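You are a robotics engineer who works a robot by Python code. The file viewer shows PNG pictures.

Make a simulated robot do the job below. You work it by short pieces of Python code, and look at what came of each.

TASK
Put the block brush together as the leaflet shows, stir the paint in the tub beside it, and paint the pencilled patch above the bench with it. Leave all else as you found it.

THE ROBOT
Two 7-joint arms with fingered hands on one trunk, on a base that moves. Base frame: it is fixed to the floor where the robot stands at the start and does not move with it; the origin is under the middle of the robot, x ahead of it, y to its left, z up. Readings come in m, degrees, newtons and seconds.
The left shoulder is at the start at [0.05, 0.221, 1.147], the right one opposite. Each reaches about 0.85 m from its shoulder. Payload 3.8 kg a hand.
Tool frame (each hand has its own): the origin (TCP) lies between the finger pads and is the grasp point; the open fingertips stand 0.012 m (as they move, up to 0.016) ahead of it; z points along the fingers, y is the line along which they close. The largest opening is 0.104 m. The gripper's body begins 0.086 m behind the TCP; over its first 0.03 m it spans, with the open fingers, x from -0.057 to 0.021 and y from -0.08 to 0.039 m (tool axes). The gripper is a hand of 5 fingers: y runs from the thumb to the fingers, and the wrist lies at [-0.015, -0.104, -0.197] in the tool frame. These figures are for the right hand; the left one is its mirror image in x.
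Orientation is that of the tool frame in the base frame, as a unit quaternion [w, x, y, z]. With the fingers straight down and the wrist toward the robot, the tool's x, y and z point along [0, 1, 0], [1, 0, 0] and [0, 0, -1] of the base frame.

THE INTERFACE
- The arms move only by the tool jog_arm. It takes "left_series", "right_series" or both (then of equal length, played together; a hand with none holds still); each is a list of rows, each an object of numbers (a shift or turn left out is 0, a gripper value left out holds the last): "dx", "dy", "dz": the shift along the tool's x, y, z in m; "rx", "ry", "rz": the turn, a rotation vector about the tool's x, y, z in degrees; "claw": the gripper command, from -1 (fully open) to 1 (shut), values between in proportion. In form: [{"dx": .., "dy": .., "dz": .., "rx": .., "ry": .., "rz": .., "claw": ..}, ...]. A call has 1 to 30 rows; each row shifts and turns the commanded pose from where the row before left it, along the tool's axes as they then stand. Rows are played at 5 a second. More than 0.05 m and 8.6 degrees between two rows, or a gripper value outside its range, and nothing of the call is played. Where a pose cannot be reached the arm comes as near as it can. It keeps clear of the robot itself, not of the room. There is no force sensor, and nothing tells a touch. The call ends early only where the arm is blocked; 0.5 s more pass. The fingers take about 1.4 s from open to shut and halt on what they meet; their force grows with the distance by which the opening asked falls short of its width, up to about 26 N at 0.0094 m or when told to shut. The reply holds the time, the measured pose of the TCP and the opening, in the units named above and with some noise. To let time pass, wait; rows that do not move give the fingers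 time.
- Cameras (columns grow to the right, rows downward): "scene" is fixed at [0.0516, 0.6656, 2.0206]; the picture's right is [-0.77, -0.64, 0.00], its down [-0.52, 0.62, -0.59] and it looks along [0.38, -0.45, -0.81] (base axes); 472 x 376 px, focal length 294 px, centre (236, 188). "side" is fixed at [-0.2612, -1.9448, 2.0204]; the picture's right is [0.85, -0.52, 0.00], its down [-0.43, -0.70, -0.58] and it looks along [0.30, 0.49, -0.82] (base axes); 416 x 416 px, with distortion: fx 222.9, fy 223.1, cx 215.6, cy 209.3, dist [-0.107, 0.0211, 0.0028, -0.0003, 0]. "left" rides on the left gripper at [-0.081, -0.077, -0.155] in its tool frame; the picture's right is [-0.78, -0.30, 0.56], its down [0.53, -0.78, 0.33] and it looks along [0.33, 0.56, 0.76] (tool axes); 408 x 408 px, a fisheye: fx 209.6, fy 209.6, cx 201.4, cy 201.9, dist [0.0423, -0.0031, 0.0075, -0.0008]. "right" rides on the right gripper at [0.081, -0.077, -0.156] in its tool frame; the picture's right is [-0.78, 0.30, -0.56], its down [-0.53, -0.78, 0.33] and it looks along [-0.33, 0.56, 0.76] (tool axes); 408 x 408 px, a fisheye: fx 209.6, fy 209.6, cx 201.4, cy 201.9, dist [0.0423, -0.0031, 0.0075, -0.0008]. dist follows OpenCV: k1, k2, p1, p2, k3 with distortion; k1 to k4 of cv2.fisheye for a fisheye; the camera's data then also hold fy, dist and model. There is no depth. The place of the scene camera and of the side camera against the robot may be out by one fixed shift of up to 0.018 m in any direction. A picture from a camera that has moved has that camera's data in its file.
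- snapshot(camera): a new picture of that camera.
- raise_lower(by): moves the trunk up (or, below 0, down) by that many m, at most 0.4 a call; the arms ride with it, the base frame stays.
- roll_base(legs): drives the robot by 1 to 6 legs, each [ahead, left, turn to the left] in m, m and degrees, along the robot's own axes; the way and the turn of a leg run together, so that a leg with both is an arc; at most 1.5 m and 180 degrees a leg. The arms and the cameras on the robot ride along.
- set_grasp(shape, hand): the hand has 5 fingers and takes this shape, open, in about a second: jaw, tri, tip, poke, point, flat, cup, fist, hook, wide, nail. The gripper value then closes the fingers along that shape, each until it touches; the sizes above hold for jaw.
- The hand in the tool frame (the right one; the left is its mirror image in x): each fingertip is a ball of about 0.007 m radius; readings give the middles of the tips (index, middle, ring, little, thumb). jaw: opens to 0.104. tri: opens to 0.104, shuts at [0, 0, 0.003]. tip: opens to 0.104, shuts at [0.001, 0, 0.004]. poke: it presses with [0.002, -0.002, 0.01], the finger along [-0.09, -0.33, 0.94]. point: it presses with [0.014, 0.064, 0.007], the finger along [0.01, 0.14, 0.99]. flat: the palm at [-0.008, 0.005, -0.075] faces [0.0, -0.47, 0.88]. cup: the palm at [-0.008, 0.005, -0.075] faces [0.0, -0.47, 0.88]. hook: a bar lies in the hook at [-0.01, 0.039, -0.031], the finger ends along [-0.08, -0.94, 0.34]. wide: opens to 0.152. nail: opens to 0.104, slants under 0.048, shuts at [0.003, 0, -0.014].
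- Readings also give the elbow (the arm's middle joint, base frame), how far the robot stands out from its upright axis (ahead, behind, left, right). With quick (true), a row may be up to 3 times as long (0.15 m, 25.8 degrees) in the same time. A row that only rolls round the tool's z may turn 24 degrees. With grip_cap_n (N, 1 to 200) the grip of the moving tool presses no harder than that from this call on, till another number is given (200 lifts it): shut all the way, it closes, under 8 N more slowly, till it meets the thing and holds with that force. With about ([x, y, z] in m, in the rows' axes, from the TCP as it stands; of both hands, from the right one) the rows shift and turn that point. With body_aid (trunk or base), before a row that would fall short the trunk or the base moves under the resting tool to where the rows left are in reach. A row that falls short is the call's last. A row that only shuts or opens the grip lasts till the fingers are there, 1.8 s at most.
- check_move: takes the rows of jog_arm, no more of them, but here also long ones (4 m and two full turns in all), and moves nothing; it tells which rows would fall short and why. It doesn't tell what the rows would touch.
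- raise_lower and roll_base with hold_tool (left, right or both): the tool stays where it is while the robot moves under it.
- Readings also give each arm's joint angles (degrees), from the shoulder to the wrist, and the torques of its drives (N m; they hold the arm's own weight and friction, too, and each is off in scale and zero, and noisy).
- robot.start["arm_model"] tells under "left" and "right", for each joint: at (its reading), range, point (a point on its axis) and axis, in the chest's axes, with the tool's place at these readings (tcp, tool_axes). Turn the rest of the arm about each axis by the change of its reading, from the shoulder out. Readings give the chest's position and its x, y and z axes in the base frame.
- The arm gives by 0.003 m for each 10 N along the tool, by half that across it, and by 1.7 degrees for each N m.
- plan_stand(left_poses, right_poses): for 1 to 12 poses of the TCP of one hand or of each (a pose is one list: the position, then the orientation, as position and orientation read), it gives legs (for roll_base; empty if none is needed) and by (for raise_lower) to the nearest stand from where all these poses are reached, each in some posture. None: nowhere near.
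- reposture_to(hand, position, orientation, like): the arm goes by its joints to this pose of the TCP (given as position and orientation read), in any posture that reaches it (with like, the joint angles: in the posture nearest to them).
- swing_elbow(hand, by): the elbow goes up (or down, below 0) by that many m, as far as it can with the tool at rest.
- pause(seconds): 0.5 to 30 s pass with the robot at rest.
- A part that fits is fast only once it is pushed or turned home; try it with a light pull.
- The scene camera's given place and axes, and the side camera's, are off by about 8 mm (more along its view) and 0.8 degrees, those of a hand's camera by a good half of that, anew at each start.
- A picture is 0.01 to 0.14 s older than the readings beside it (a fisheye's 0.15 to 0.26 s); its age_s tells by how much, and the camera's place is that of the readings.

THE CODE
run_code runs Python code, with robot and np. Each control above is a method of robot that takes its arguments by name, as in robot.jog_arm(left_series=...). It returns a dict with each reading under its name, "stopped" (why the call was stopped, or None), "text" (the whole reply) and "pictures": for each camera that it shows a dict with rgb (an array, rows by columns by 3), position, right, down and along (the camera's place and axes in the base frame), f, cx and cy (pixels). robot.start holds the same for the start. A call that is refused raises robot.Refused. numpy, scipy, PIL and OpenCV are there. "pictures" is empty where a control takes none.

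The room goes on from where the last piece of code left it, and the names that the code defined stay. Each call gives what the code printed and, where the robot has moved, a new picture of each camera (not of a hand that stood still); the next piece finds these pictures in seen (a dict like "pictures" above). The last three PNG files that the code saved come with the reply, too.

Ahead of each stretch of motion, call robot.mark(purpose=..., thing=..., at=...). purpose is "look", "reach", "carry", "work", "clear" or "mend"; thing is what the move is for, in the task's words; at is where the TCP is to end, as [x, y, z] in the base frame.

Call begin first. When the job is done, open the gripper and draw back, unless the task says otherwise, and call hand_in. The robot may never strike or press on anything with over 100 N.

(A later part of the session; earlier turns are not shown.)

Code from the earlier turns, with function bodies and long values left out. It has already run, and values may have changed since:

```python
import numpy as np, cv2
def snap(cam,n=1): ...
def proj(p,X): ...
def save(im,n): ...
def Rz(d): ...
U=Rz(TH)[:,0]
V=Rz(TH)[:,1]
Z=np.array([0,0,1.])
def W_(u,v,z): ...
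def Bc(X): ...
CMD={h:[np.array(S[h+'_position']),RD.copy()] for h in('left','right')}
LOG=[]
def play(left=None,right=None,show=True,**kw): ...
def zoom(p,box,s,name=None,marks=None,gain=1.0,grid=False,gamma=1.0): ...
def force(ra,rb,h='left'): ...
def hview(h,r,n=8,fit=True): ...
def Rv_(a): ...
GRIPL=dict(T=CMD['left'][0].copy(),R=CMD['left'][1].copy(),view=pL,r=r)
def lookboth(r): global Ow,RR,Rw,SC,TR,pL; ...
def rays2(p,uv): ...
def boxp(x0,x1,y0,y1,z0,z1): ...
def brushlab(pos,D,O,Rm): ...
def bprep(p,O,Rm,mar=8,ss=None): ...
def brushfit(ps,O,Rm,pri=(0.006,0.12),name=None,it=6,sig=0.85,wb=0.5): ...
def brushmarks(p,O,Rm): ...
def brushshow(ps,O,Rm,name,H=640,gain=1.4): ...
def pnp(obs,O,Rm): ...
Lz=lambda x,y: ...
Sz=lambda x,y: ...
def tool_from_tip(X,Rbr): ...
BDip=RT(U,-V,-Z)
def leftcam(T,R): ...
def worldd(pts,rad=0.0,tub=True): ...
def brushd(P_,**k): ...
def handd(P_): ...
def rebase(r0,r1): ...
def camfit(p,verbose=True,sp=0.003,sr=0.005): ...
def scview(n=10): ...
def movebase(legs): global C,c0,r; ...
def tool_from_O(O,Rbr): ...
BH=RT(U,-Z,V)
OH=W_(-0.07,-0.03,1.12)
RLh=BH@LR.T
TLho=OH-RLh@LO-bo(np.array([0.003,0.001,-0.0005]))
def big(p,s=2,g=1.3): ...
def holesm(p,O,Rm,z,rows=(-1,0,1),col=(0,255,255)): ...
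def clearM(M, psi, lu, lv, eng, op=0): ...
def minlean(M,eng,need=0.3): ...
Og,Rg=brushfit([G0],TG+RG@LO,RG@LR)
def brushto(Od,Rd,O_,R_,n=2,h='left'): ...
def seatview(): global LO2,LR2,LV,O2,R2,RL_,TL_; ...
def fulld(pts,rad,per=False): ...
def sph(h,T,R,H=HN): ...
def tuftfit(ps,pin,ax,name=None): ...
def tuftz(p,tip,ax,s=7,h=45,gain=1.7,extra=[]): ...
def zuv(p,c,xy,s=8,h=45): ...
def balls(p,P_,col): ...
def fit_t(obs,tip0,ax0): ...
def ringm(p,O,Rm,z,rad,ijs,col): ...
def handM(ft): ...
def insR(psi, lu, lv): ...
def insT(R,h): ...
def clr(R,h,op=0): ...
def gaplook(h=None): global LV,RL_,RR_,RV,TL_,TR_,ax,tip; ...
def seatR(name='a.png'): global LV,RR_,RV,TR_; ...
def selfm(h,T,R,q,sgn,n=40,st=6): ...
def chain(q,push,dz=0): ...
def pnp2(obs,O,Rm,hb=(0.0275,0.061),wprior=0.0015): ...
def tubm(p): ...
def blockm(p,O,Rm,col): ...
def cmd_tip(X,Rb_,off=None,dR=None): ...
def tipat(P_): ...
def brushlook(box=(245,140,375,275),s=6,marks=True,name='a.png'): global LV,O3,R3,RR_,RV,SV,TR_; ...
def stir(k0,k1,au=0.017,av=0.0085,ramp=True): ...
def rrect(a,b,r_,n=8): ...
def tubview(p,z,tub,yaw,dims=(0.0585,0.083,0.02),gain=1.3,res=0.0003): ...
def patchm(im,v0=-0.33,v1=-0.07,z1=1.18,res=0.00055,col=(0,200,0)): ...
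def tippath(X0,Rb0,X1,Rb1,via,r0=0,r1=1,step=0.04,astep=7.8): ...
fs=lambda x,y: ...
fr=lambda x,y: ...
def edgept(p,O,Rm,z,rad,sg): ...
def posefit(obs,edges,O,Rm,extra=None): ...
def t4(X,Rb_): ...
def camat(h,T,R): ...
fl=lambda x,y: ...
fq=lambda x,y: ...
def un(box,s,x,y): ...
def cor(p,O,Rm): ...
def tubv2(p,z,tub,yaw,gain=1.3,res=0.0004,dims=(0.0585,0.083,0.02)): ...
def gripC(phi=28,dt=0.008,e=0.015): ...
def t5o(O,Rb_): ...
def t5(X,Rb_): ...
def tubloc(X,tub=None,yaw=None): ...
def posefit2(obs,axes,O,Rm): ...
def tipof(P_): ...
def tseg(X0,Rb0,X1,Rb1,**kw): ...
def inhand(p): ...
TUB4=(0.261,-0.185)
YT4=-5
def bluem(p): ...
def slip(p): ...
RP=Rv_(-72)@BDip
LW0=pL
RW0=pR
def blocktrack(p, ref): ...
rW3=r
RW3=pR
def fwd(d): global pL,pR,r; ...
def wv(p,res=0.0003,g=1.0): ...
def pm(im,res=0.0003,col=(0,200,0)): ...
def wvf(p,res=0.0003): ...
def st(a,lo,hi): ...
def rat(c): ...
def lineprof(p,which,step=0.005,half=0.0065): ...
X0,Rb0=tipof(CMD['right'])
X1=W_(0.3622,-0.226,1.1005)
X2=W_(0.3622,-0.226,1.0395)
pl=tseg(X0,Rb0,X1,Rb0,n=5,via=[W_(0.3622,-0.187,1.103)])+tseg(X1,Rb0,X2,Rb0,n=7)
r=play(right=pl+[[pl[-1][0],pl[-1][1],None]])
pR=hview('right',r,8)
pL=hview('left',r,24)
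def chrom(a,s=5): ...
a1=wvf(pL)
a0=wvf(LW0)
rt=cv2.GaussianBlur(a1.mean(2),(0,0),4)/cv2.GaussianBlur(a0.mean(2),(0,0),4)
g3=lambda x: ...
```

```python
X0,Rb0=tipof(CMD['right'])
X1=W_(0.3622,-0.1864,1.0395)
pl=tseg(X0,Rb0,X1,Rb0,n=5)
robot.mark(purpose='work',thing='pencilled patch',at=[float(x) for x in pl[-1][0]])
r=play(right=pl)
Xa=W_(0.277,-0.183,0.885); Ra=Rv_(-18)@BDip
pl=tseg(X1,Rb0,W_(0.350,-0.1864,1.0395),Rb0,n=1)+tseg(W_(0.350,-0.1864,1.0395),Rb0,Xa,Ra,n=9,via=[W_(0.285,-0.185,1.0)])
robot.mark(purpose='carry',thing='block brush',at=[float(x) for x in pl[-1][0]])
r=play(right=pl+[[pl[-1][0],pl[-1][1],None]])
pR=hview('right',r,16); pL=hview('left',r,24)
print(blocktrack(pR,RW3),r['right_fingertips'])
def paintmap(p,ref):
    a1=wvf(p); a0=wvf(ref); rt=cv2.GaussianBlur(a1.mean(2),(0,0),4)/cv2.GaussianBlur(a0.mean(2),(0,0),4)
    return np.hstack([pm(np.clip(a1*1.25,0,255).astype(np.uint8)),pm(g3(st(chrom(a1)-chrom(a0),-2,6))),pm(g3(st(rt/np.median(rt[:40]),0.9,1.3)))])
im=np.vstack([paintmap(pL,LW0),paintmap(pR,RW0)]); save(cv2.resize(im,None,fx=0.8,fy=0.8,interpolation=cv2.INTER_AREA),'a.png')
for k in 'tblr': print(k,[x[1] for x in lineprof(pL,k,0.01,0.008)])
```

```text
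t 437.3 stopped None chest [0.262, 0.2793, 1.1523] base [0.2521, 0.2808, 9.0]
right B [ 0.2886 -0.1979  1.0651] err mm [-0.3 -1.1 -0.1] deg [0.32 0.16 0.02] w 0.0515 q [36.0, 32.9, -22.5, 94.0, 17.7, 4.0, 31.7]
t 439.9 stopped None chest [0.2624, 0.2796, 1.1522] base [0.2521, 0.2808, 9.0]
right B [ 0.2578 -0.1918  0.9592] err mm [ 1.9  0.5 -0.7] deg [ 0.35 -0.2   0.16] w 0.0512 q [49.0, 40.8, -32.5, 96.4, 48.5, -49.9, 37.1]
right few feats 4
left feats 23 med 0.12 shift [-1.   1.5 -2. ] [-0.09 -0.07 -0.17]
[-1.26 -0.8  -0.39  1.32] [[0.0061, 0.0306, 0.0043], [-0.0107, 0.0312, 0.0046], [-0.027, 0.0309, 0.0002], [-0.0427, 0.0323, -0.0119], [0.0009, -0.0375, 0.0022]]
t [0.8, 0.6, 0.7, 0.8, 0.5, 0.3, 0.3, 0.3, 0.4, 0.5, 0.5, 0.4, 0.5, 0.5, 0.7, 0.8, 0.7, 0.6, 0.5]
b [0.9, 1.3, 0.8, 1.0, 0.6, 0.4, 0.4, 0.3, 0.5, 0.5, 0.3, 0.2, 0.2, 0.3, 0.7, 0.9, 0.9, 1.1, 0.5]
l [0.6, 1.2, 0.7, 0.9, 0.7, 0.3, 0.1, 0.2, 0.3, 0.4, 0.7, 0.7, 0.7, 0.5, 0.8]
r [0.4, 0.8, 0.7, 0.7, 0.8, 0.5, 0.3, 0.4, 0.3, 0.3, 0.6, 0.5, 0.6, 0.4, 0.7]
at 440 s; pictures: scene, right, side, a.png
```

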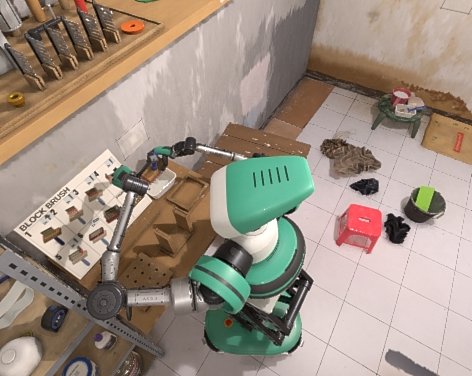

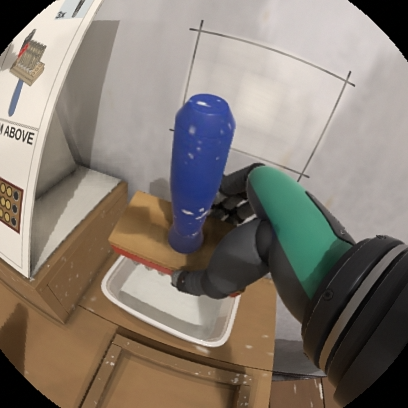

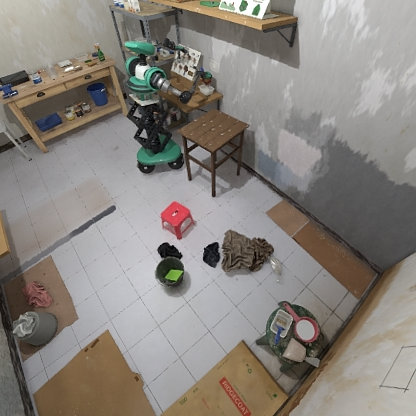

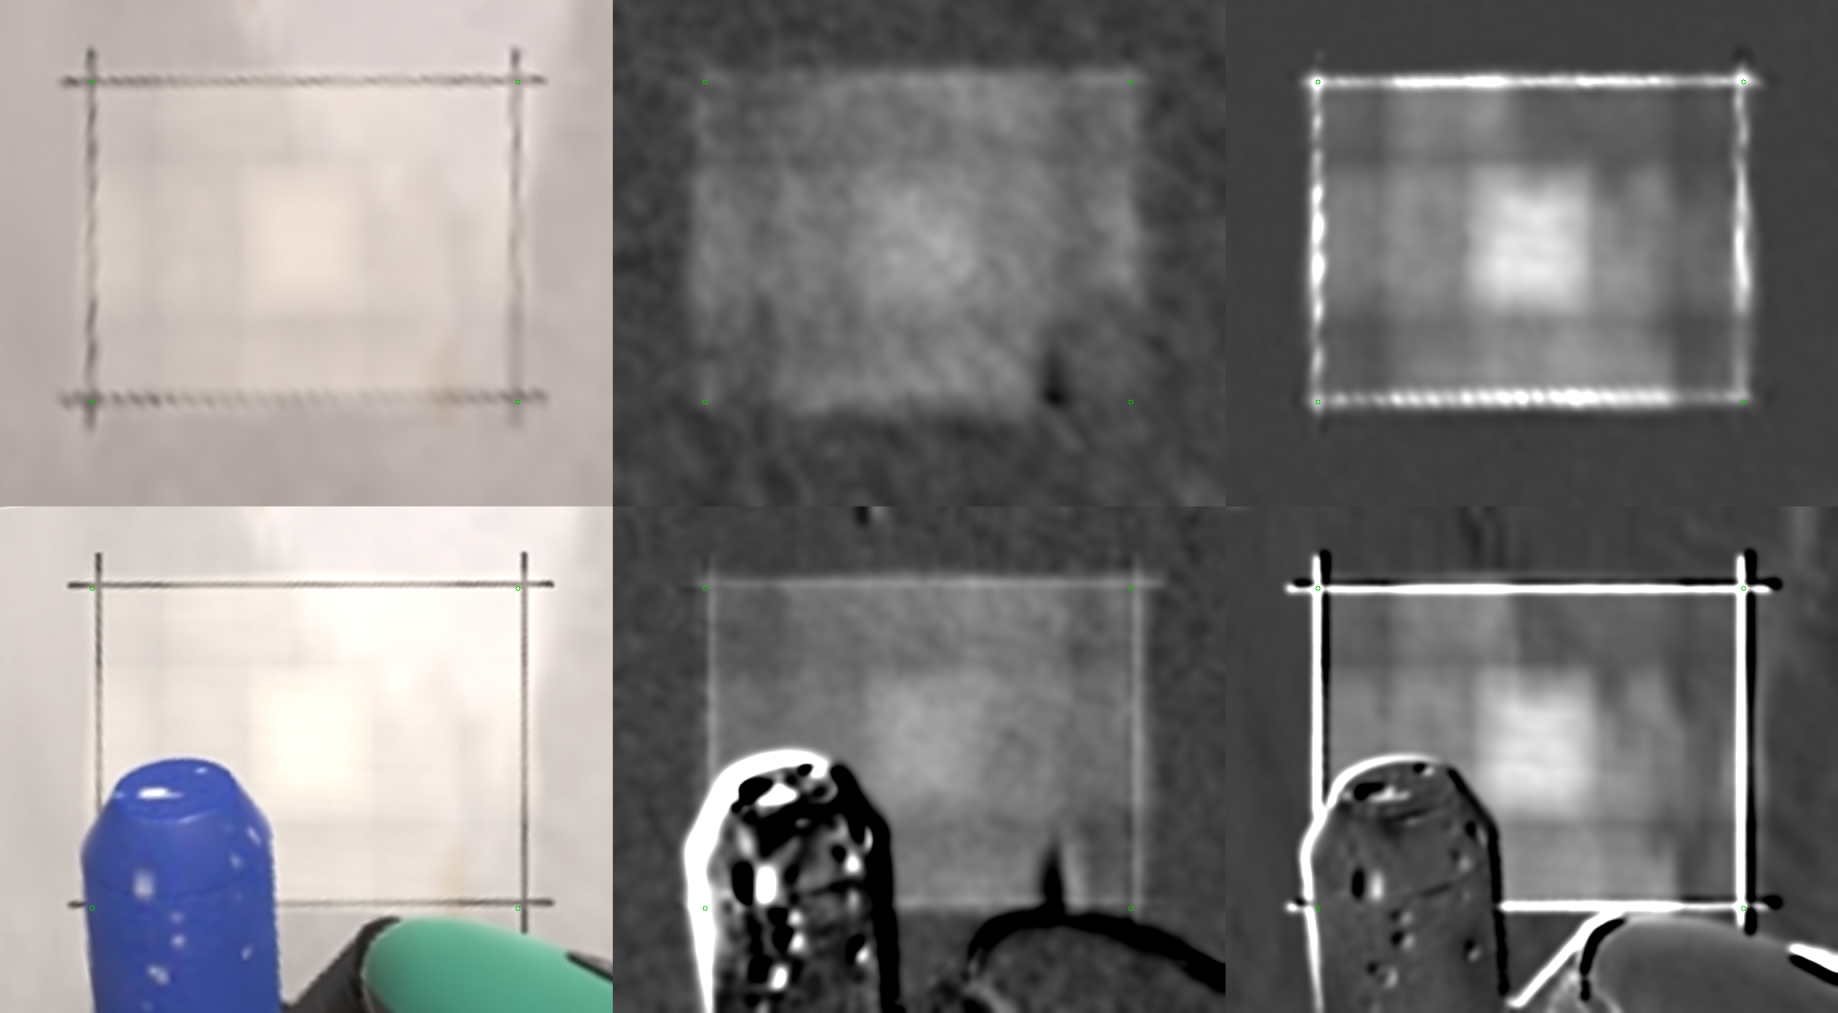

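```python
LC1=pL; RC1=pR
save(np.hstack([tubv2(p,0.857,TUB4,YT4,g) for p,g in((pL,1.2),(pR,1.2))]),'b.png')
X0,Rb0=tipof(CMD['right']); print(np.round(Bc(X0),4))
Rd=Rz(-5)@Rv_(-4)@BDip; Xd=W_(0.260,-0.186,0.8105)
pl=tseg(X0,Rb0,Xd,Rd,n=6,via=[W_(0.261,-0.186,0.875)])
robot.mark(purpose='work',thing='paint in the tub',at=[float(x) for x in pl[-1][0]])
r=play(right=pl+[[pl[-1][0],pl[-1][1],None]]*4)
pR=hview('right',r,4); pL=hview('left',r,6)
print(blocktrack(pR,RC1))
zoom(pL,(255,170,375,290),6,'a.png',marks=brushmarks(pL,*inhand(pR)),gain=1.3)
```

```text
[ 0.277 -0.183  0.885]
t 442.0 stopped None chest [0.2641, 0.2811, 1.1521] base [0.2521, 0.2808, 9.0]
right B [ 0.2592 -0.1953  0.8868] err mm [ 2.3 -0.3 -1.5] deg [ 0.17 -0.02 -0.13] w 0.0515 q [50.3, 35.9, -35.5, 86.5, 48.2, -56.8, 40.5]
right few feats 0
left feats 23 med 0.15 shift [-1.5  1.8 -1.4] [-0.13 -0.06 -0.19]
[0.85 0.19 3.87 1.21]
at 442 s; pictures: scene, right, side, b.png, a.png
```

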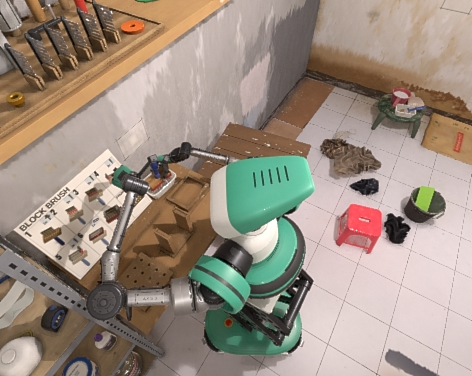

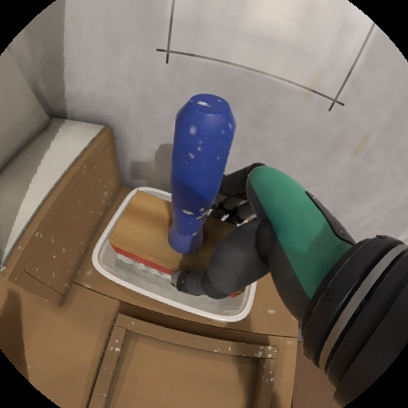

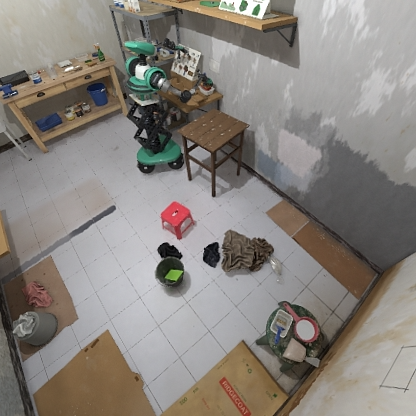

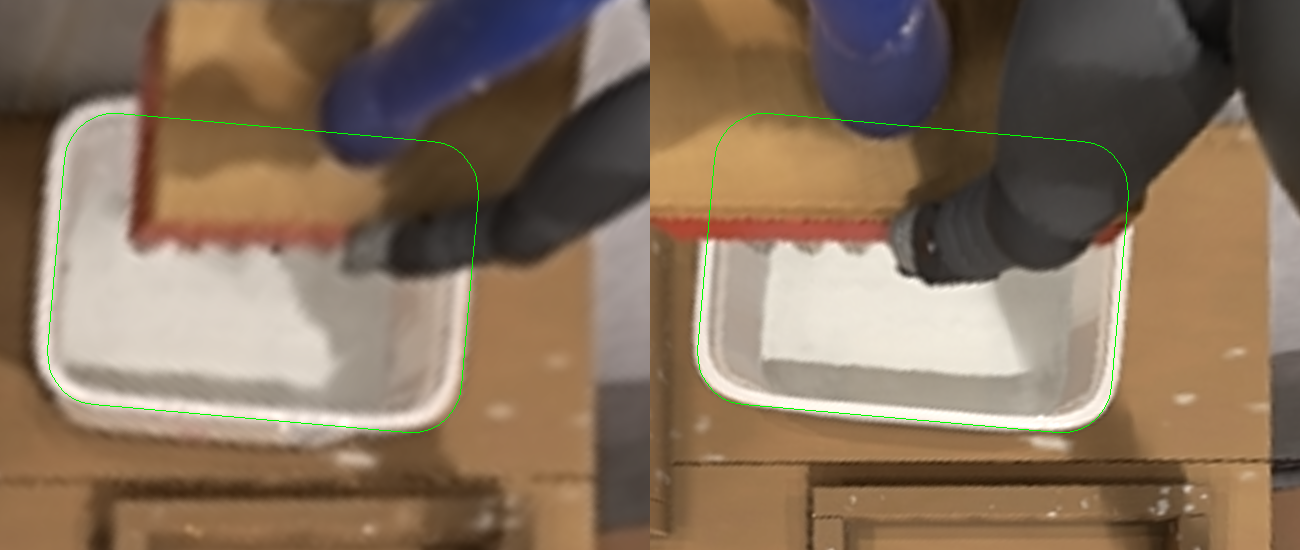

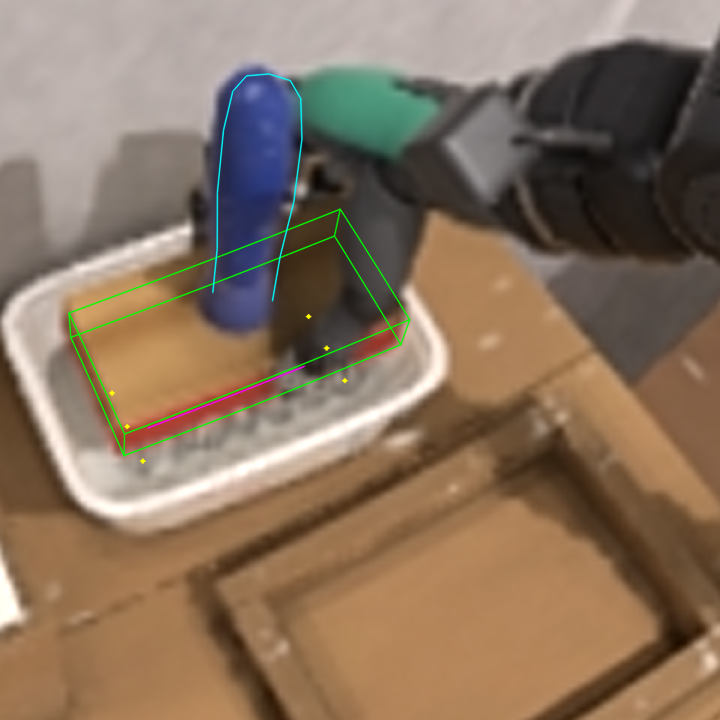

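```python
X0,Rb0=tipof(CMD['right'])
Xa=W_(0.270,-0.185,0.885); Ra=Rv_(-14)@BDip
robot.mark(purpose='carry',thing='block brush',at=[float(x) for x in t5(W_(0.356,-0.1864,1.0395),RP)[0]])
pl=tseg(X0,Rb0,Xa,Ra,n=5,via=[W_(0.260,-0.186,0.86)]); pl+=[[pl[-1][0],pl[-1][1],None]]*3
Xb=W_(0.348,-0.1864,1.0395)
pl+=tseg(Xa,Ra,Xb,RP,n=10,via=[W_(0.285,-0.185,1.01)])+[t5(W_(0.355,-0.1864,1.0395),RP)]
r=play(right=pl)
print(blocktrack(snap('right',2),RW3))
def corner(k,u=0.3622): return W_(u,*{'bl':(-0.1864,1.0395),'tl':(-0.1864,1.1005),'tr':(-0.226,1.1005),'br':(-0.226,1.0395)}[k])
def loop(ks,u=0.3622):
    out=[]
    for a_,b_ in zip(ks[:-1],ks[1:]):
        n=5 if a_[0]!=b_[0] else 4
        out+=tseg(corner(a_,u),RP,corner(b_,u),RP,n=n)+[t5(corner(b_,u),RP)]
    return out
pl=[t5(corner('bl',0.3595),RP),t5(corner('bl'),RP),t5(corner('bl'),RP)]+loop(['bl','tl','tr','br'])
robot.mark(purpose='work',thing='pencilled patch',at=[float(x) for x in pl[-1][0]])
r=play(right=pl)
pR=hview('right',r,4); pL=hview('left',r,20)
print(blocktrack(pR,RW3),r['right_fingertips'])
for k in 'tlr': print(k,[x[1] for x in lineprof(pL,k,0.01,0.008)])
save(cv2.resize(paintmap(pL,LW0),None,fx=0.8,fy=0.8,interpolation=cv2.INTER_AREA),'a.png')
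```

```text
t 446.3 stopped None chest [0.2639, 0.281, 1.1525] base [0.2521, 0.2808, 9.0]
right B [ 0.2826 -0.1957  1.0645] err mm [ 0.6 -0.  -1.9] deg [0.09 0.09 0.06] w 0.0514 q [34.2, 31.8, -20.6, 96.6, 13.1, 1.2, 35.1]
[-7.53 -3.01  0.92 -0.09]
t 450.4 stopped None chest [0.2623, 0.2823, 1.1515] base [0.2521, 0.2808, 9.0]
right B [ 0.2893 -0.2361  1.0677] err mm [ 0.1 -0.8  1.3] deg [ 0.43 -0.16  0.13] w 0.0513 q [35.6, 38.3, -21.6, 93.4, 17.6, 6.1, 37.1]
right few feats 0
left feats 19 med 0.09 shift [-1.7  1.5 -1.6] [-0.09 -0.1  -0.18]
[5.19 1.02 0.36 0.56] [[0.005, 0.0302, 0.0047], [-0.011, 0.0306, 0.0031], [-0.027, 0.0309, 0.0002], [-0.0427, 0.0323, -0.0119], [0.0, -0.0391, 0.0025]]
t [0.8, 0.6, 0.8, 0.7, -0.0, -0.4, -0.5, -0.5, -0.3, -0.2, -0.1, -0.1, -0.1, 0.0, 0.5, 0.8, 0.7, 0.6, 0.5]
l [0.5, 0.2, -0.7, -0.3, 0.3, -0.4, -0.8, -0.7, -0.5, -0.1, 0.6, 0.7, 0.7, 0.5, 0.8]
r [-0.3, -0.2, -0.1, 0.5, 1.0, 1.6, 4.4, 1.3, -0.8, -0.3, 0.4, 0.7, 0.5, 0.3, 0.7]
at 450 s; pictures: scene, right, side, a.png
```

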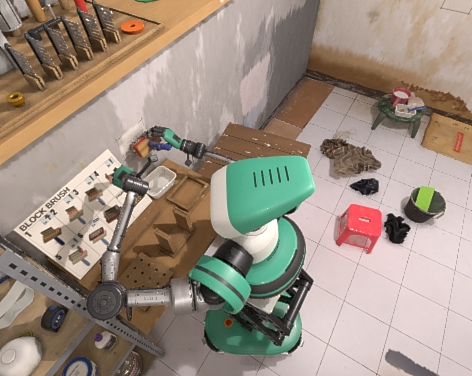

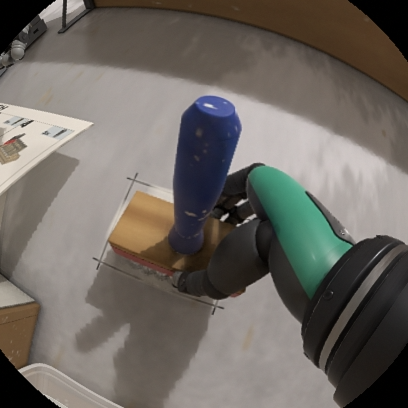

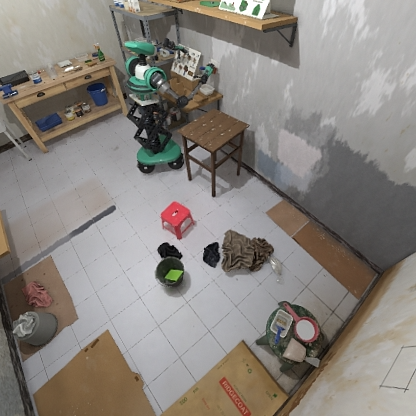

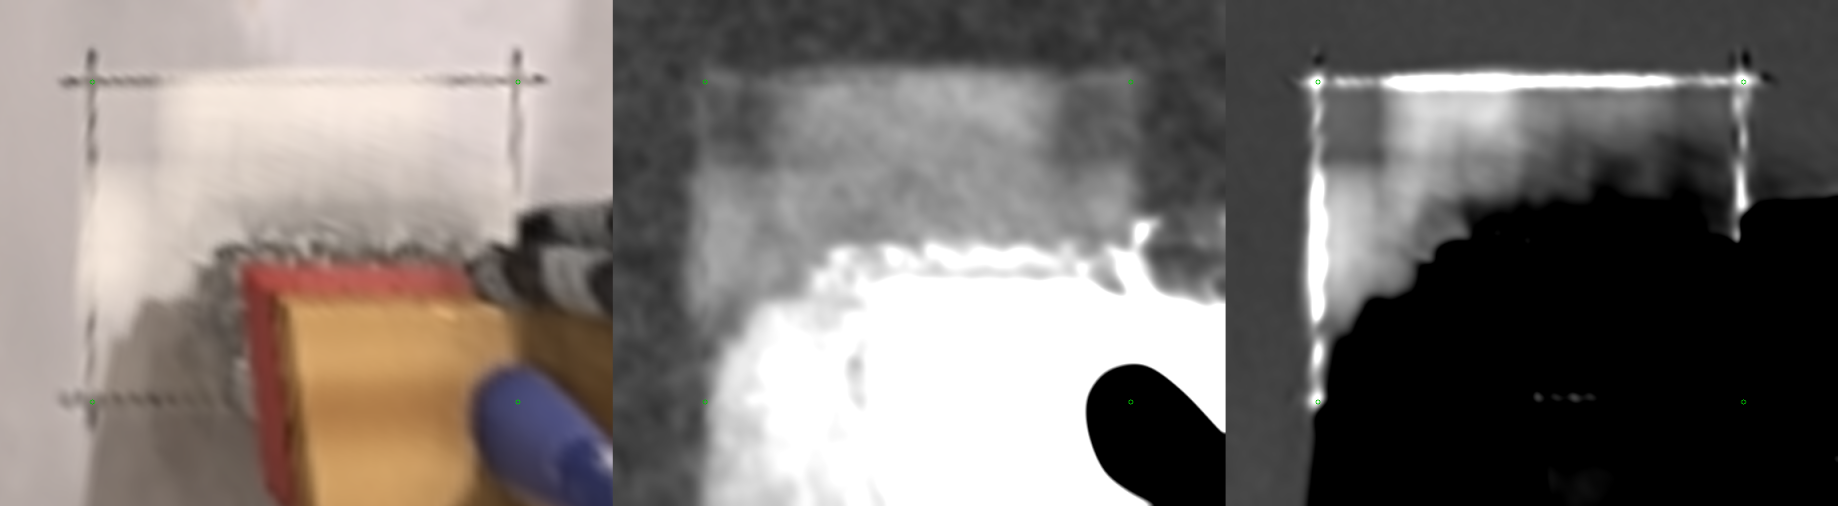

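```python
UW=0.3622
def wp(v,z): return t5(W_(UW,v,z),RP)
def path(pts,step=0.011):
    out=[]; cur=np.array(Bc(tipof(CMD['right'])[0])[1:])
    for p_ in pts:
        p_=np.array(p_); n=max(2,int(np.ceil(np.linalg.norm(p_-cur)/step)))
        out+=[wp(*(cur+(p_-cur)*(i+1)/n)) for i in range(n)]; cur=p_
    return out
vl,vr=-0.1835,-0.228
pl=path([(vr,1.031),(vr,1.048),(vr,1.031),(vr,1.048),(vr,1.031),(vl,1.033),(vl,1.048),(vl,1.031),(vl,1.048),(vl,1.031),(vl,1.108)],0.0125)
print(len(pl))
robot.mark(purpose='work',thing='pencilled patch',at=[float(x) for x in pl[-1][0]])
r=play(right=pl)
pR=hview('right',r,10); pL=hview('left',r,8)
print(blocktrack(pR,RW3),r['right_fingertips'])
save(np.hstack([pm(wv(pR,g=1.5)),pm(wv(pL,g=1.25))]),'a.png')
```

```text
29
t 456.6 stopped None chest [0.2627, 0.2823, 1.1515] base [0.2521, 0.2809, 9.0]
right B [ 0.2915 -0.1931  1.1348] err mm [ 2.3 -0.2 -0.1] deg [0.28 0.1  0.11] w 0.0513 q [42.6, 34.2, -22.1, 98.8, 18.3, -7.0, 35.1]
right few feats 2
left feats 18 med 0.07 shift [-1.6  2.6 -1.1] [-0.2  -0.08 -0.23]
[ 6.87 -2.05 -0.43 -0.81] [[0.0061, 0.03, 0.0045], [-0.0113, 0.0304, 0.0043], [-0.0268, 0.0295, -0.0004], [-0.0427, 0.0323, -0.0119], [0.0012, -0.0394, 0.0031]]
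at 457 s; pictures: scene, right, side, a.png
```

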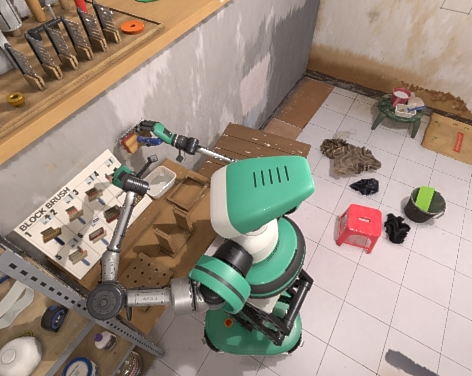

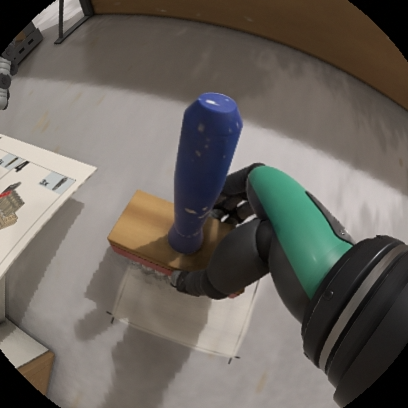

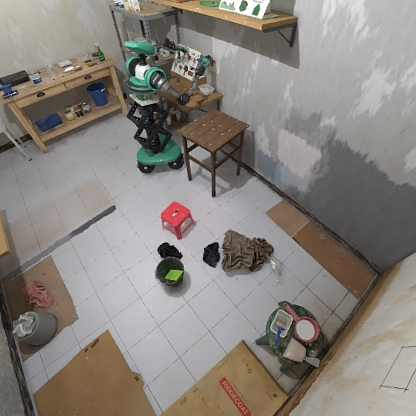

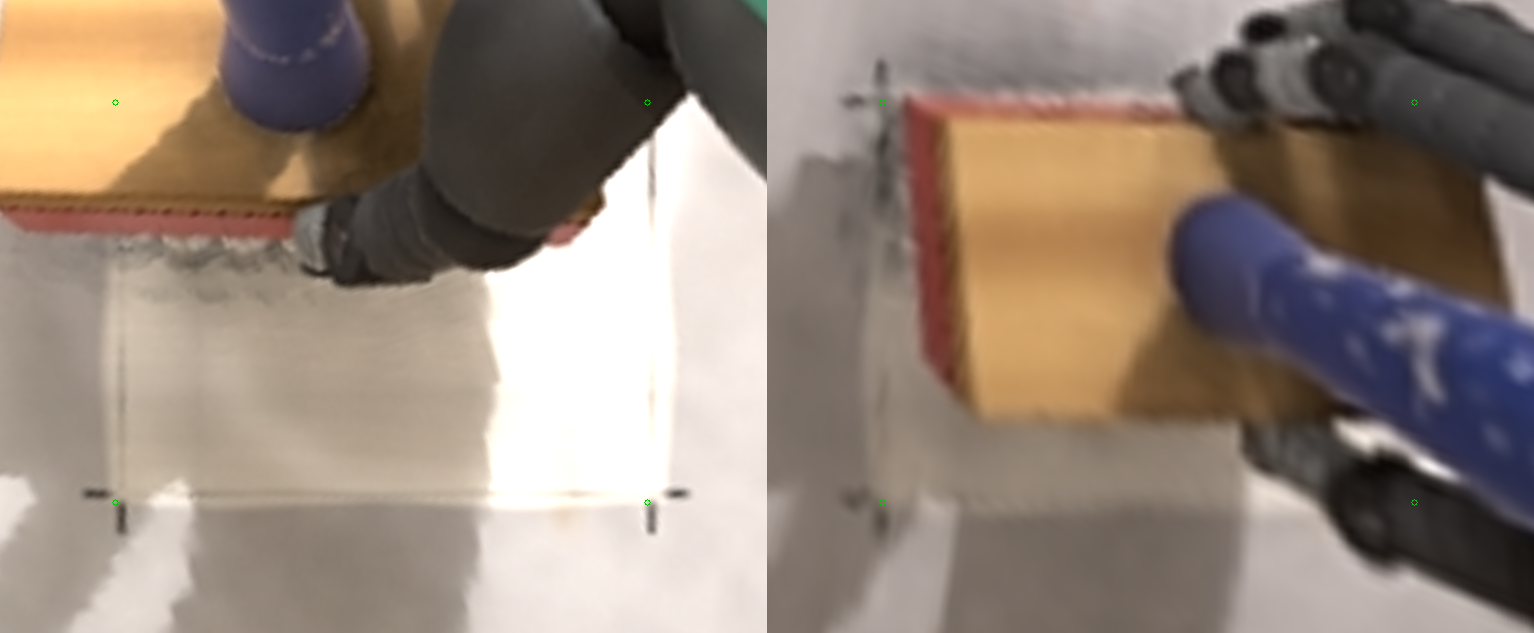

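```python
pl=path([(vl,1.092),(vl,1.109),(vl,1.092),(vl,1.109),(vr,1.107),(vr,1.092),(vr,1.109),(vr,1.092),(vr,1.109),(vr,1.09)],0.0125)
print(len(pl))
robot.mark(purpose='work',thing='pencilled patch',at=[float(x) for x in pl[-1][0]])
r=play(right=pl)
X0,Rb0=tipof(CMD['right'])
Xa=W_(0.27,-0.19,0.955); Ra=Rv_(-45)@BDip
X1=X0-0.014*U-0.003*Z
pl=tseg(X0,Rb0,X1,Rb0,n=1)+tseg(X1,Rb0,Xa,Ra,n=7,via=[W_(0.285,-0.215,1.06)])
robot.mark(purpose='carry',thing='block brush',at=[float(x) for x in pl[-1][0]])
r=play(right=pl+[[pl[-1][0],pl[-1][1],None]])
pR=hview('right',r,10); pL=hview('left',r,24); pS=scview(8)
print(blocktrack(pR,RW3),r['right_fingertips'])
save(cv2.resize(paintmap(pL,LW0),None,fx=0.8,fy=0.8,interpolation=cv2.INTER_AREA),'a.png')
save(np.hstack([pm(wv(pR,g=1.1)),pm(wv(pS,g=0.9))]),'b.png')
```

```text
22
t 461.8 stopped None chest [0.2624, 0.2822, 1.1515] base [0.2521, 0.2808, 9.0]
right B [ 0.2903 -0.2381  1.1184] err mm [ 1.1 -0.8  1.5] deg [ 0.39 -0.24  0.06] w 0.0516 q [41.1, 41.5, -22.8, 96.3, 22.4, 0.0, 37.0]
t 463.7 stopped None chest [0.2639, 0.2814, 1.1522] base [0.2521, 0.2809, 9.0]
right B [ 0.2193 -0.1986  1.0142] err mm [2.1 0.7 2.1] deg [ 0.44 -0.08 -0.21] w 0.0516 q [28.4, 45.3, -20.3, 115.0, 25.5, -28.5, 44.7]
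right feats 11 med 0.08 shift [-0.3  0.4  0.6] [-0.23 -0.87  0.25]
left feats 18 med 0.08 shift [-1.6  2.7 -1. ] [-0.22 -0.06 -0.23]
[-2.46 -2.27 -0.11  1.66] [[0.0061, 0.03, 0.0045], [-0.0115, 0.0305, 0.0028], [-0.0263, 0.0312, -0.0011], [-0.0427, 0.0323, -0.0119], [0.0012, -0.0394, 0.0031]]
at 464 s; pictures: scene, right, side, a.png, b.png
```

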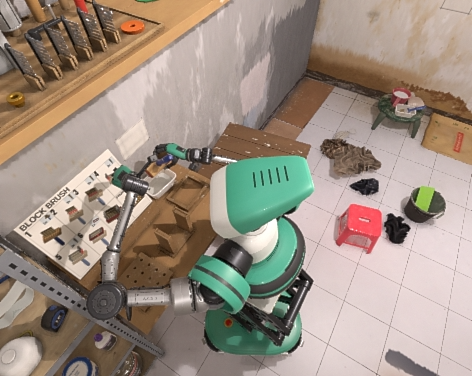

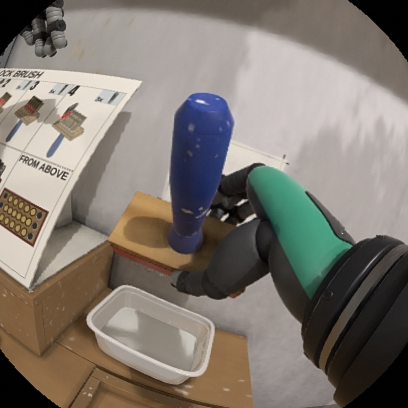

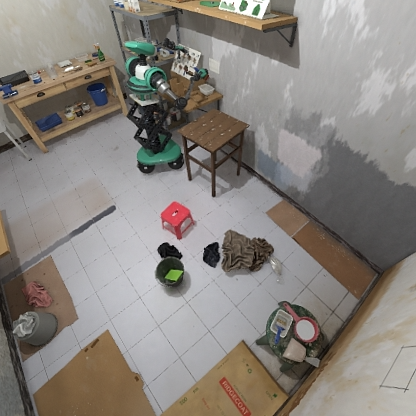

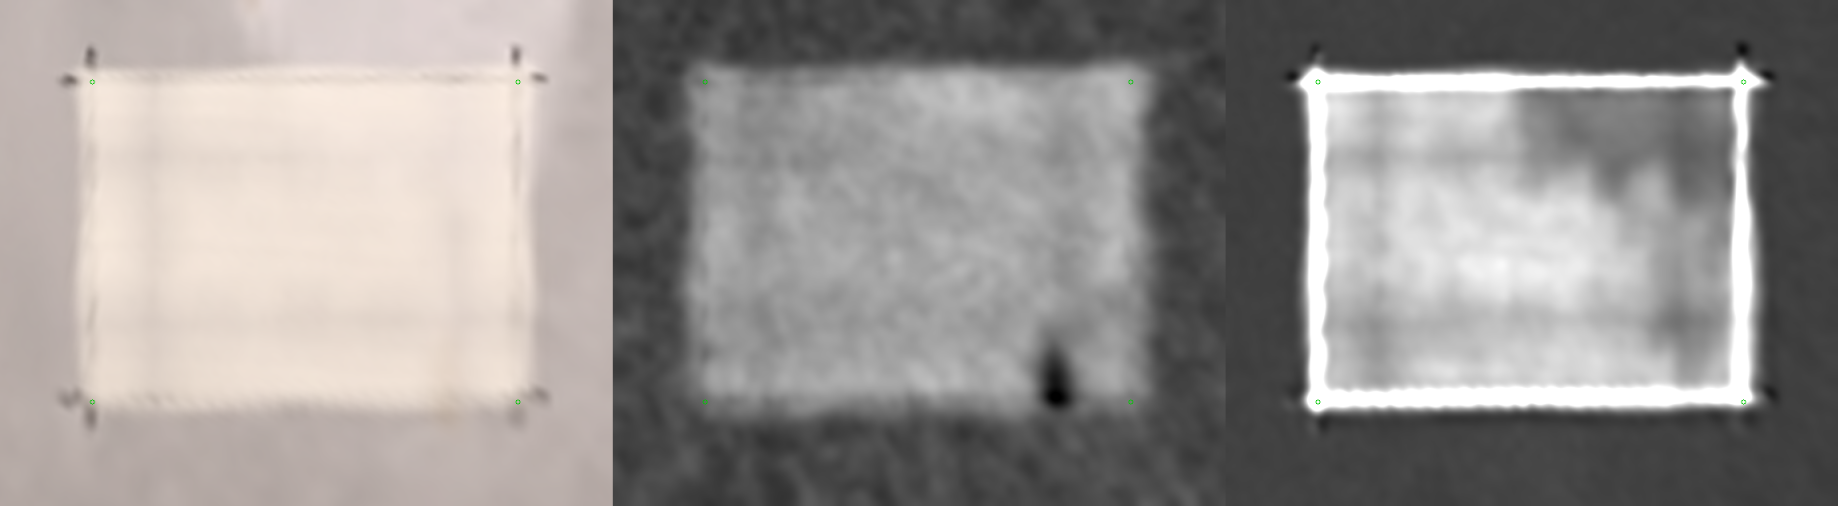

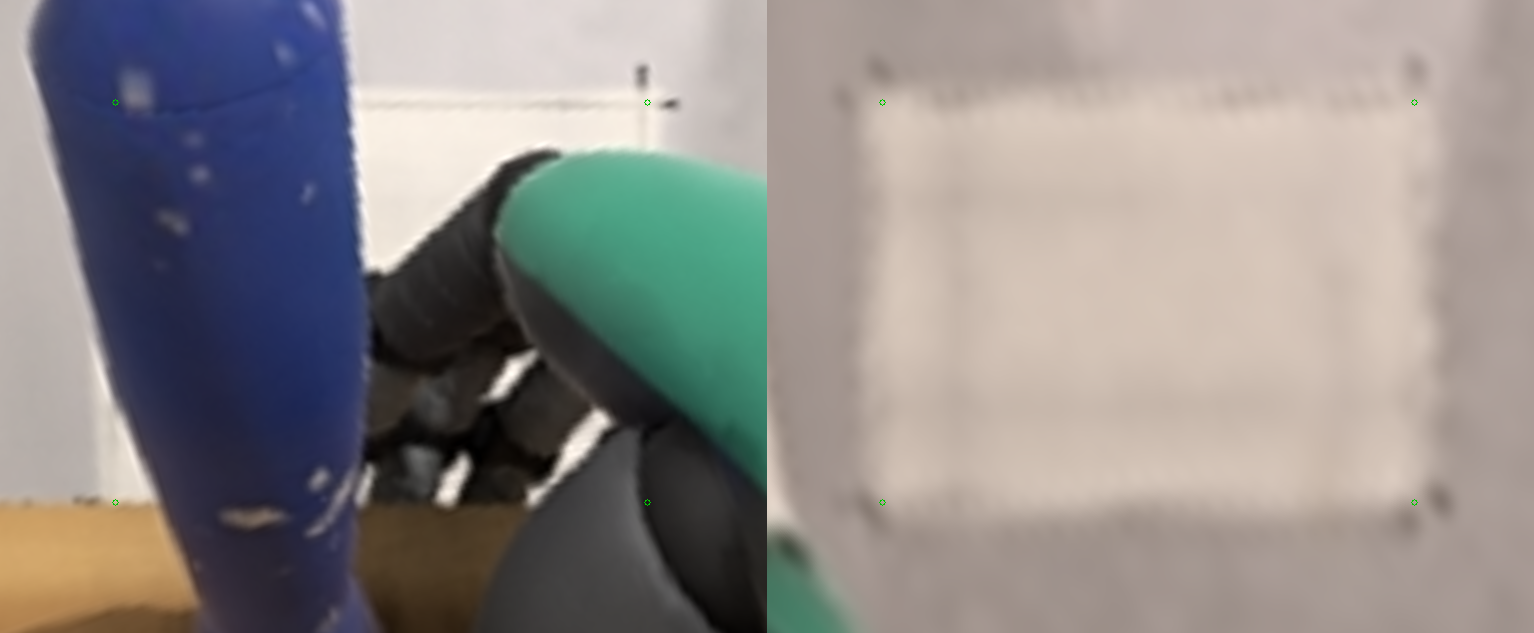

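```python
def tiles(p):
    a=wvf(p); ref=a[10:50,100:650].mean(); out=np.zeros((4,6))
    for i in range(4):
        for j in range(6):
            v=-0.1245-(j+0.5)*0.1595/6; z=1.1295-(i+0.5)*0.03; x=int((-0.09-v)/0.0003); y=int((1.16-z)/0.0003); out[i,j]=a[y-15:y+15,x-15:x+15].mean()/ref
    return np.round(out,3)
print(tiles(LW0)); print(tiles(LC1)); print(tiles(pL))
save(np.hstack([zoom(LW0,(215,90,408,330),4,None,gain=1.25),zoom(pL,(215,90,408,330),4,None,gain=1.25)]),'a.png')
zoom(pR,(40,220,300,408),4.5,'b.png',gain=1.25)
```

```text
[[0.907 0.918 0.925 1.071 1.055 1.06 ]
 [0.909 0.913 0.916 0.918 0.983 1.037]
 [0.925 0.904 0.887 0.89  0.929 0.974]
 [0.912 0.896 0.907 0.899 0.916 0.954]]
[[0.955 1.011 1.03  1.119 1.109 1.088]
 [0.996 1.016 1.097 1.102 1.071 1.083]
 [1.004 1.011 1.089 1.092 1.043 1.036]
 [0.948 0.978 1.02  1.024 1.02  0.988]]
[[1.114 1.131 1.132 1.163 1.156 1.151]
 [1.113 1.129 1.137 1.135 1.14  1.142]
 [1.111 1.122 1.126 1.124 1.121 1.121]
 [1.079 1.091 1.115 1.112 1.114 1.109]]
at 464 s; pictures: a.png, b.png
```

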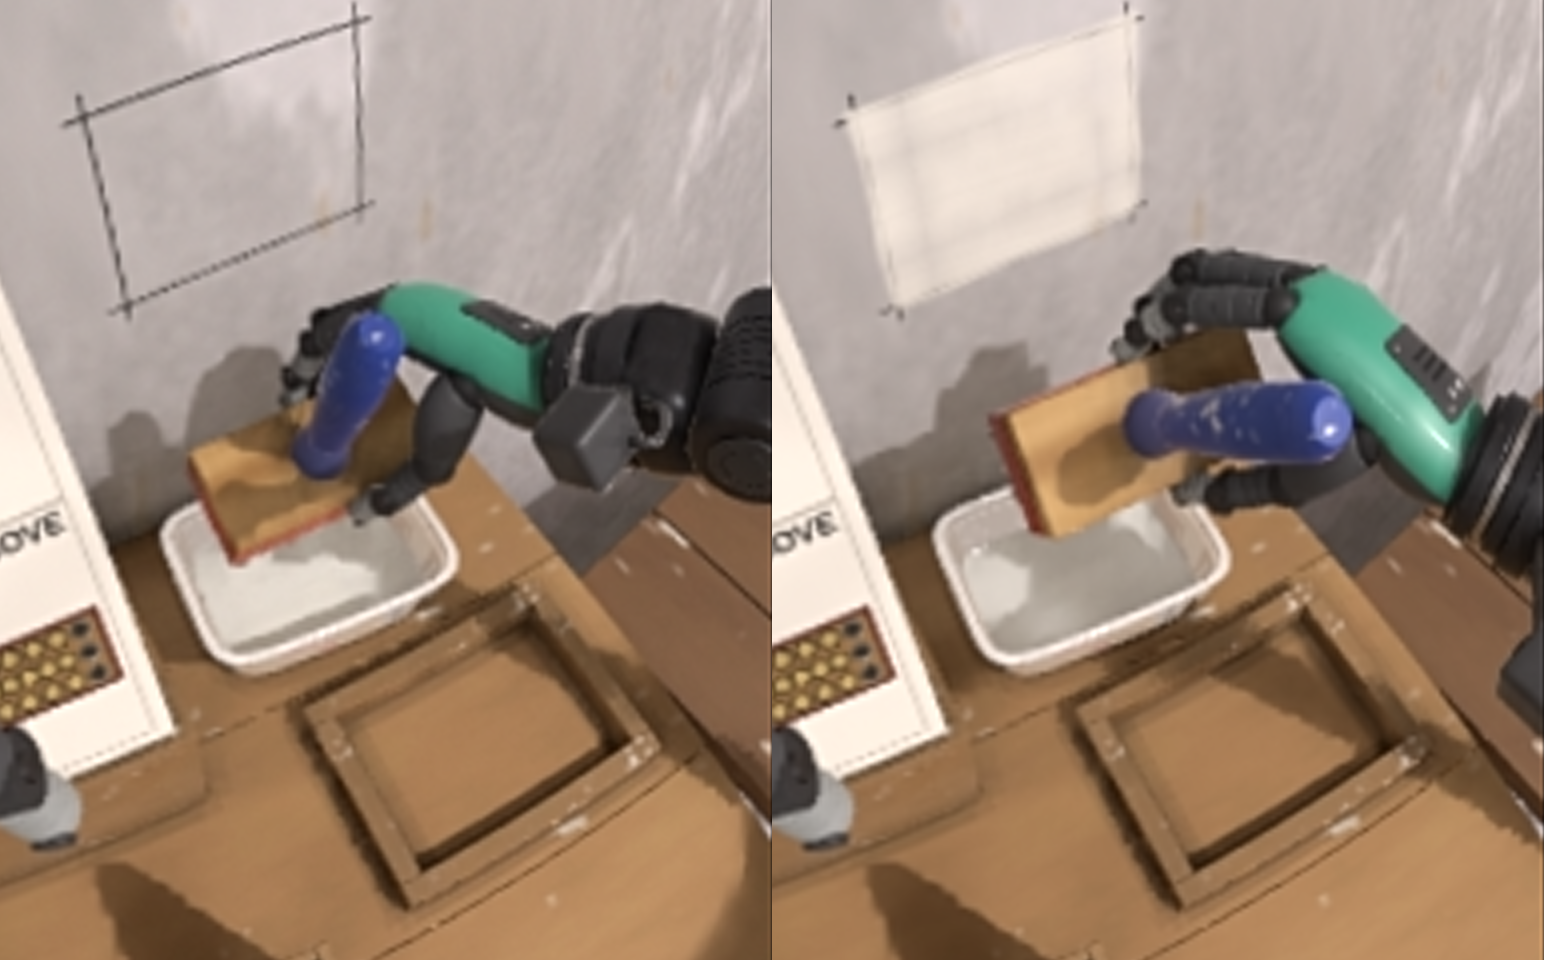

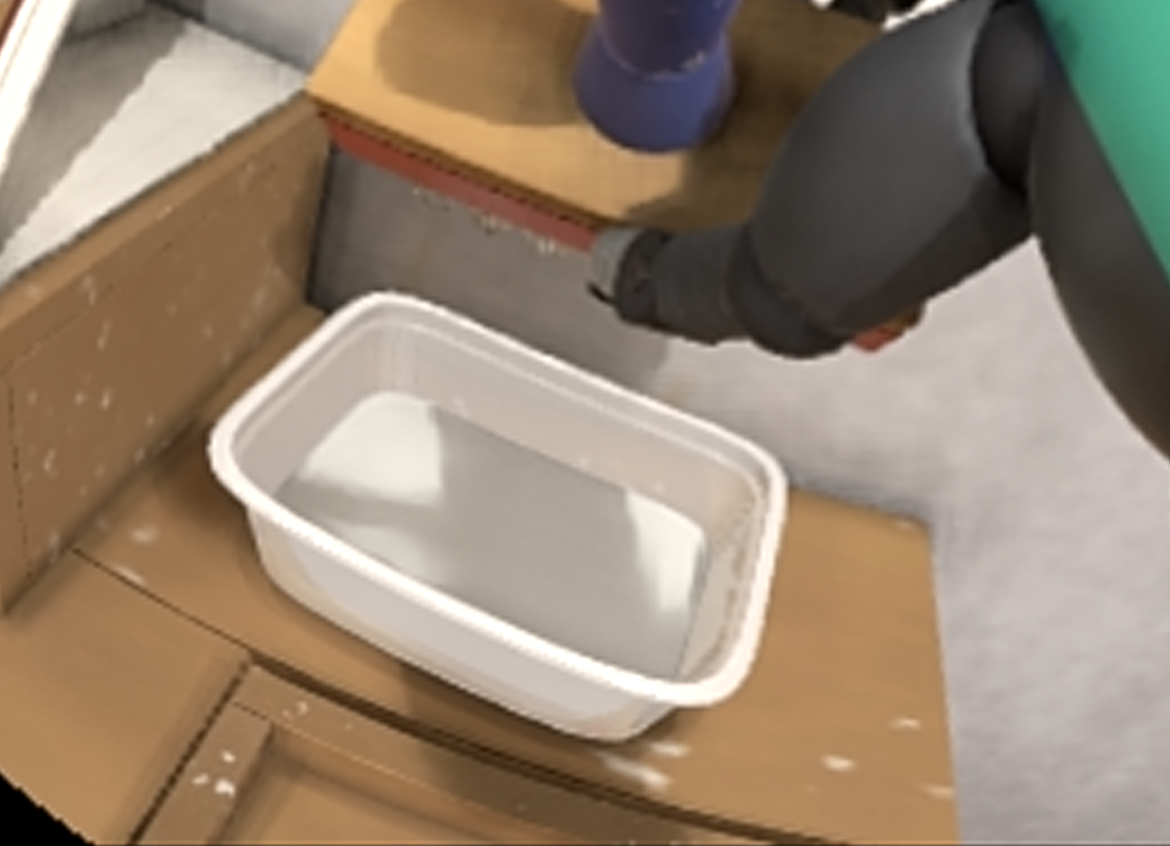

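```python
bb=lambda R:np.round([[c@U,c@V,c[2]] for c in R.T],2).tolist()
print('OH',Bc(OH),bb(BH)); print('TLho',Bc(TLho),bb(RLh)); print('GRIPL',{k:(Bc(v) if k=='T' else bb(v) if k=='R' else None) for k,v in GRIPL.items()}); print(Bc(Og),bb(Rg))
for d,c in LOG:
    if d['time_s']>355 and d['time_s']<392: print(d['time_s'],d['robot x, y, heading'],'L',np.round(Bc(np.array(d['left_position'])),3),np.round(d['left_joint angles']),d['left_gripper_width'],'R',np.round(Bc(np.array(d['right_position'])),3),np.round(d['right_joint angles']),d['chest position'])
print(bb(CMD['left'][1]))
```

```text
OH [-0.07 -0.03  1.12] [[1.0, -0.0, 0.0], [0.0, 0.0, -1.0], [-0.0, 1.0, 0.0]]
TLho [-0.0723 -0.0246  1.1271] [[-0.0, 0.0, -1.0], [1.0, 0.0, -0.0], [0.0, -1.0, -0.0]]
GRIPL {'T': array([ 0.0028, -0.0046,  0.9716]), 'R': [[-0.01, 1.0, 0.0], [1.0, 0.01, 0.0], [0.0, 0.0, -1.0]], 'view': None, 'r': None}
[0.0046 0.0025 0.9656] [[1.0, 0.01, -0.02], [-0.01, 1.0, -0.03], [0.02, 0.03, 1.0]]
355.4 [0.0842, 0.2536, 9.0] L [-0.052  0.114  1.044] [ 73.  72. -61. 110. 113. -41.  25.] 0.0359 R [-0.039 -0.151  1.15 ] [ 57.  66. -39. 111. 127. -29.   3.] [0.0922, 0.2542, 1.1561]
360.1 [0.0841, 0.2536, 9.0] L [ 0.003 -0.005  1.001] [100.  29. -85.  97.  59. -82.  69.] 0.0839 R [-0.071 -0.263  1.168] [  6.  -8.   2. 119. 162. -22.  13.] [0.0919, 0.2542, 1.157]
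362.6 [0.0842, 0.2536, 9.0] L [ 0.006 -0.004  0.97 ] [ 98.  29. -87.  97.  56. -79.  70.] 0.0526 R [-0.071 -0.263  1.168] [  6.  -8.   2. 119. 161. -22.  14.] [0.0924, 0.2541, 1.1569]
366.2 [0.0842, 0.2536, 9.0] L [-0.073 -0.018  1.124] [ 61.  62. -57. 124.  57.  -9. 109.] 0.0534 R [-0.071 -0.262  1.168] [  6.  -8.   2. 119. 161. -22.  14.] [0.092, 0.2538, 1.1561]
367.6 [0.0842, 0.2536, 9.0] L [-0.071 -0.125  1.12 ] [ 53.  36. -50. 119.  34. -26. 115.] 0.0534 R [-0.071 -0.263  1.168] [  6.  -8.   2. 119. 161. -22.  14.] [0.092, 0.2537, 1.1564]
369.3 [0.0842, 0.2536, 9.0] L [-0.071 -0.123  1.116] [ 52.  36. -50. 120.  34. -26. 115.] 0.0534 R [-0.074 -0.265  1.168] [  6.  -8.   2. 119. 161. -22.  14.] [0.0921, 0.2537, 1.1564]
373.3 [0.0842, 0.2536, 9.0] L [-0.073 -0.029  1.123] [ 57.  59. -54. 124.  53. -12. 110.] 0.103 R [-0.072 -0.262  1.168] [  6.  -7.   2. 119. 161. -22.  14.] [0.0923, 0.2536, 1.1559]
376.5 [0.0842, 0.2536, 9.0] L [-0.041 -0.     1.156] [104.  44. -70. 113.  66. -75.  75.] 0.103 R [ 0.012 -0.126  1.112] [ 68.  64. -67. 111. 124.   4.  41.] [0.0931, 0.2541, 1.1594]
380.3 [0.2521, 0.2808, 9.0] L [ 0.131 -0.001  1.155] [106.  44. -70. 113.  66. -76.  75.] 0.103 R [ 0.283 -0.124  1.072] [ 58.  44. -52.  89. 117.  -2.  33.] [0.2631, 0.2815, 1.1516]
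381.5 [0.2521, 0.2808, 9.0] L [ 0.132 -0.001  1.155] [106.  44. -70. 113.  66. -76.  75.] 0.103 R [ 0.281 -0.127  1.011] [ 42.  31. -32.  84. 115. -12.  16.] [0.2634, 0.2816, 1.1516]
388.0 [0.2521, 0.2808, 9.0] L [ 0.132 -0.001  1.155] [106.  44. -70. 113.  66. -76.  75.] 0.103 R [ 0.298 -0.128  1.01 ] [ 43.  27. -29.  79. 113. -16.  14.] [0.2644, 0.2807, 1.1525]
[[0.08, 0.94, -0.34], [0.98, -0.01, 0.2], [0.18, -0.35, -0.92]]
at 464 s; pictures: none, as the robot has not moved
```

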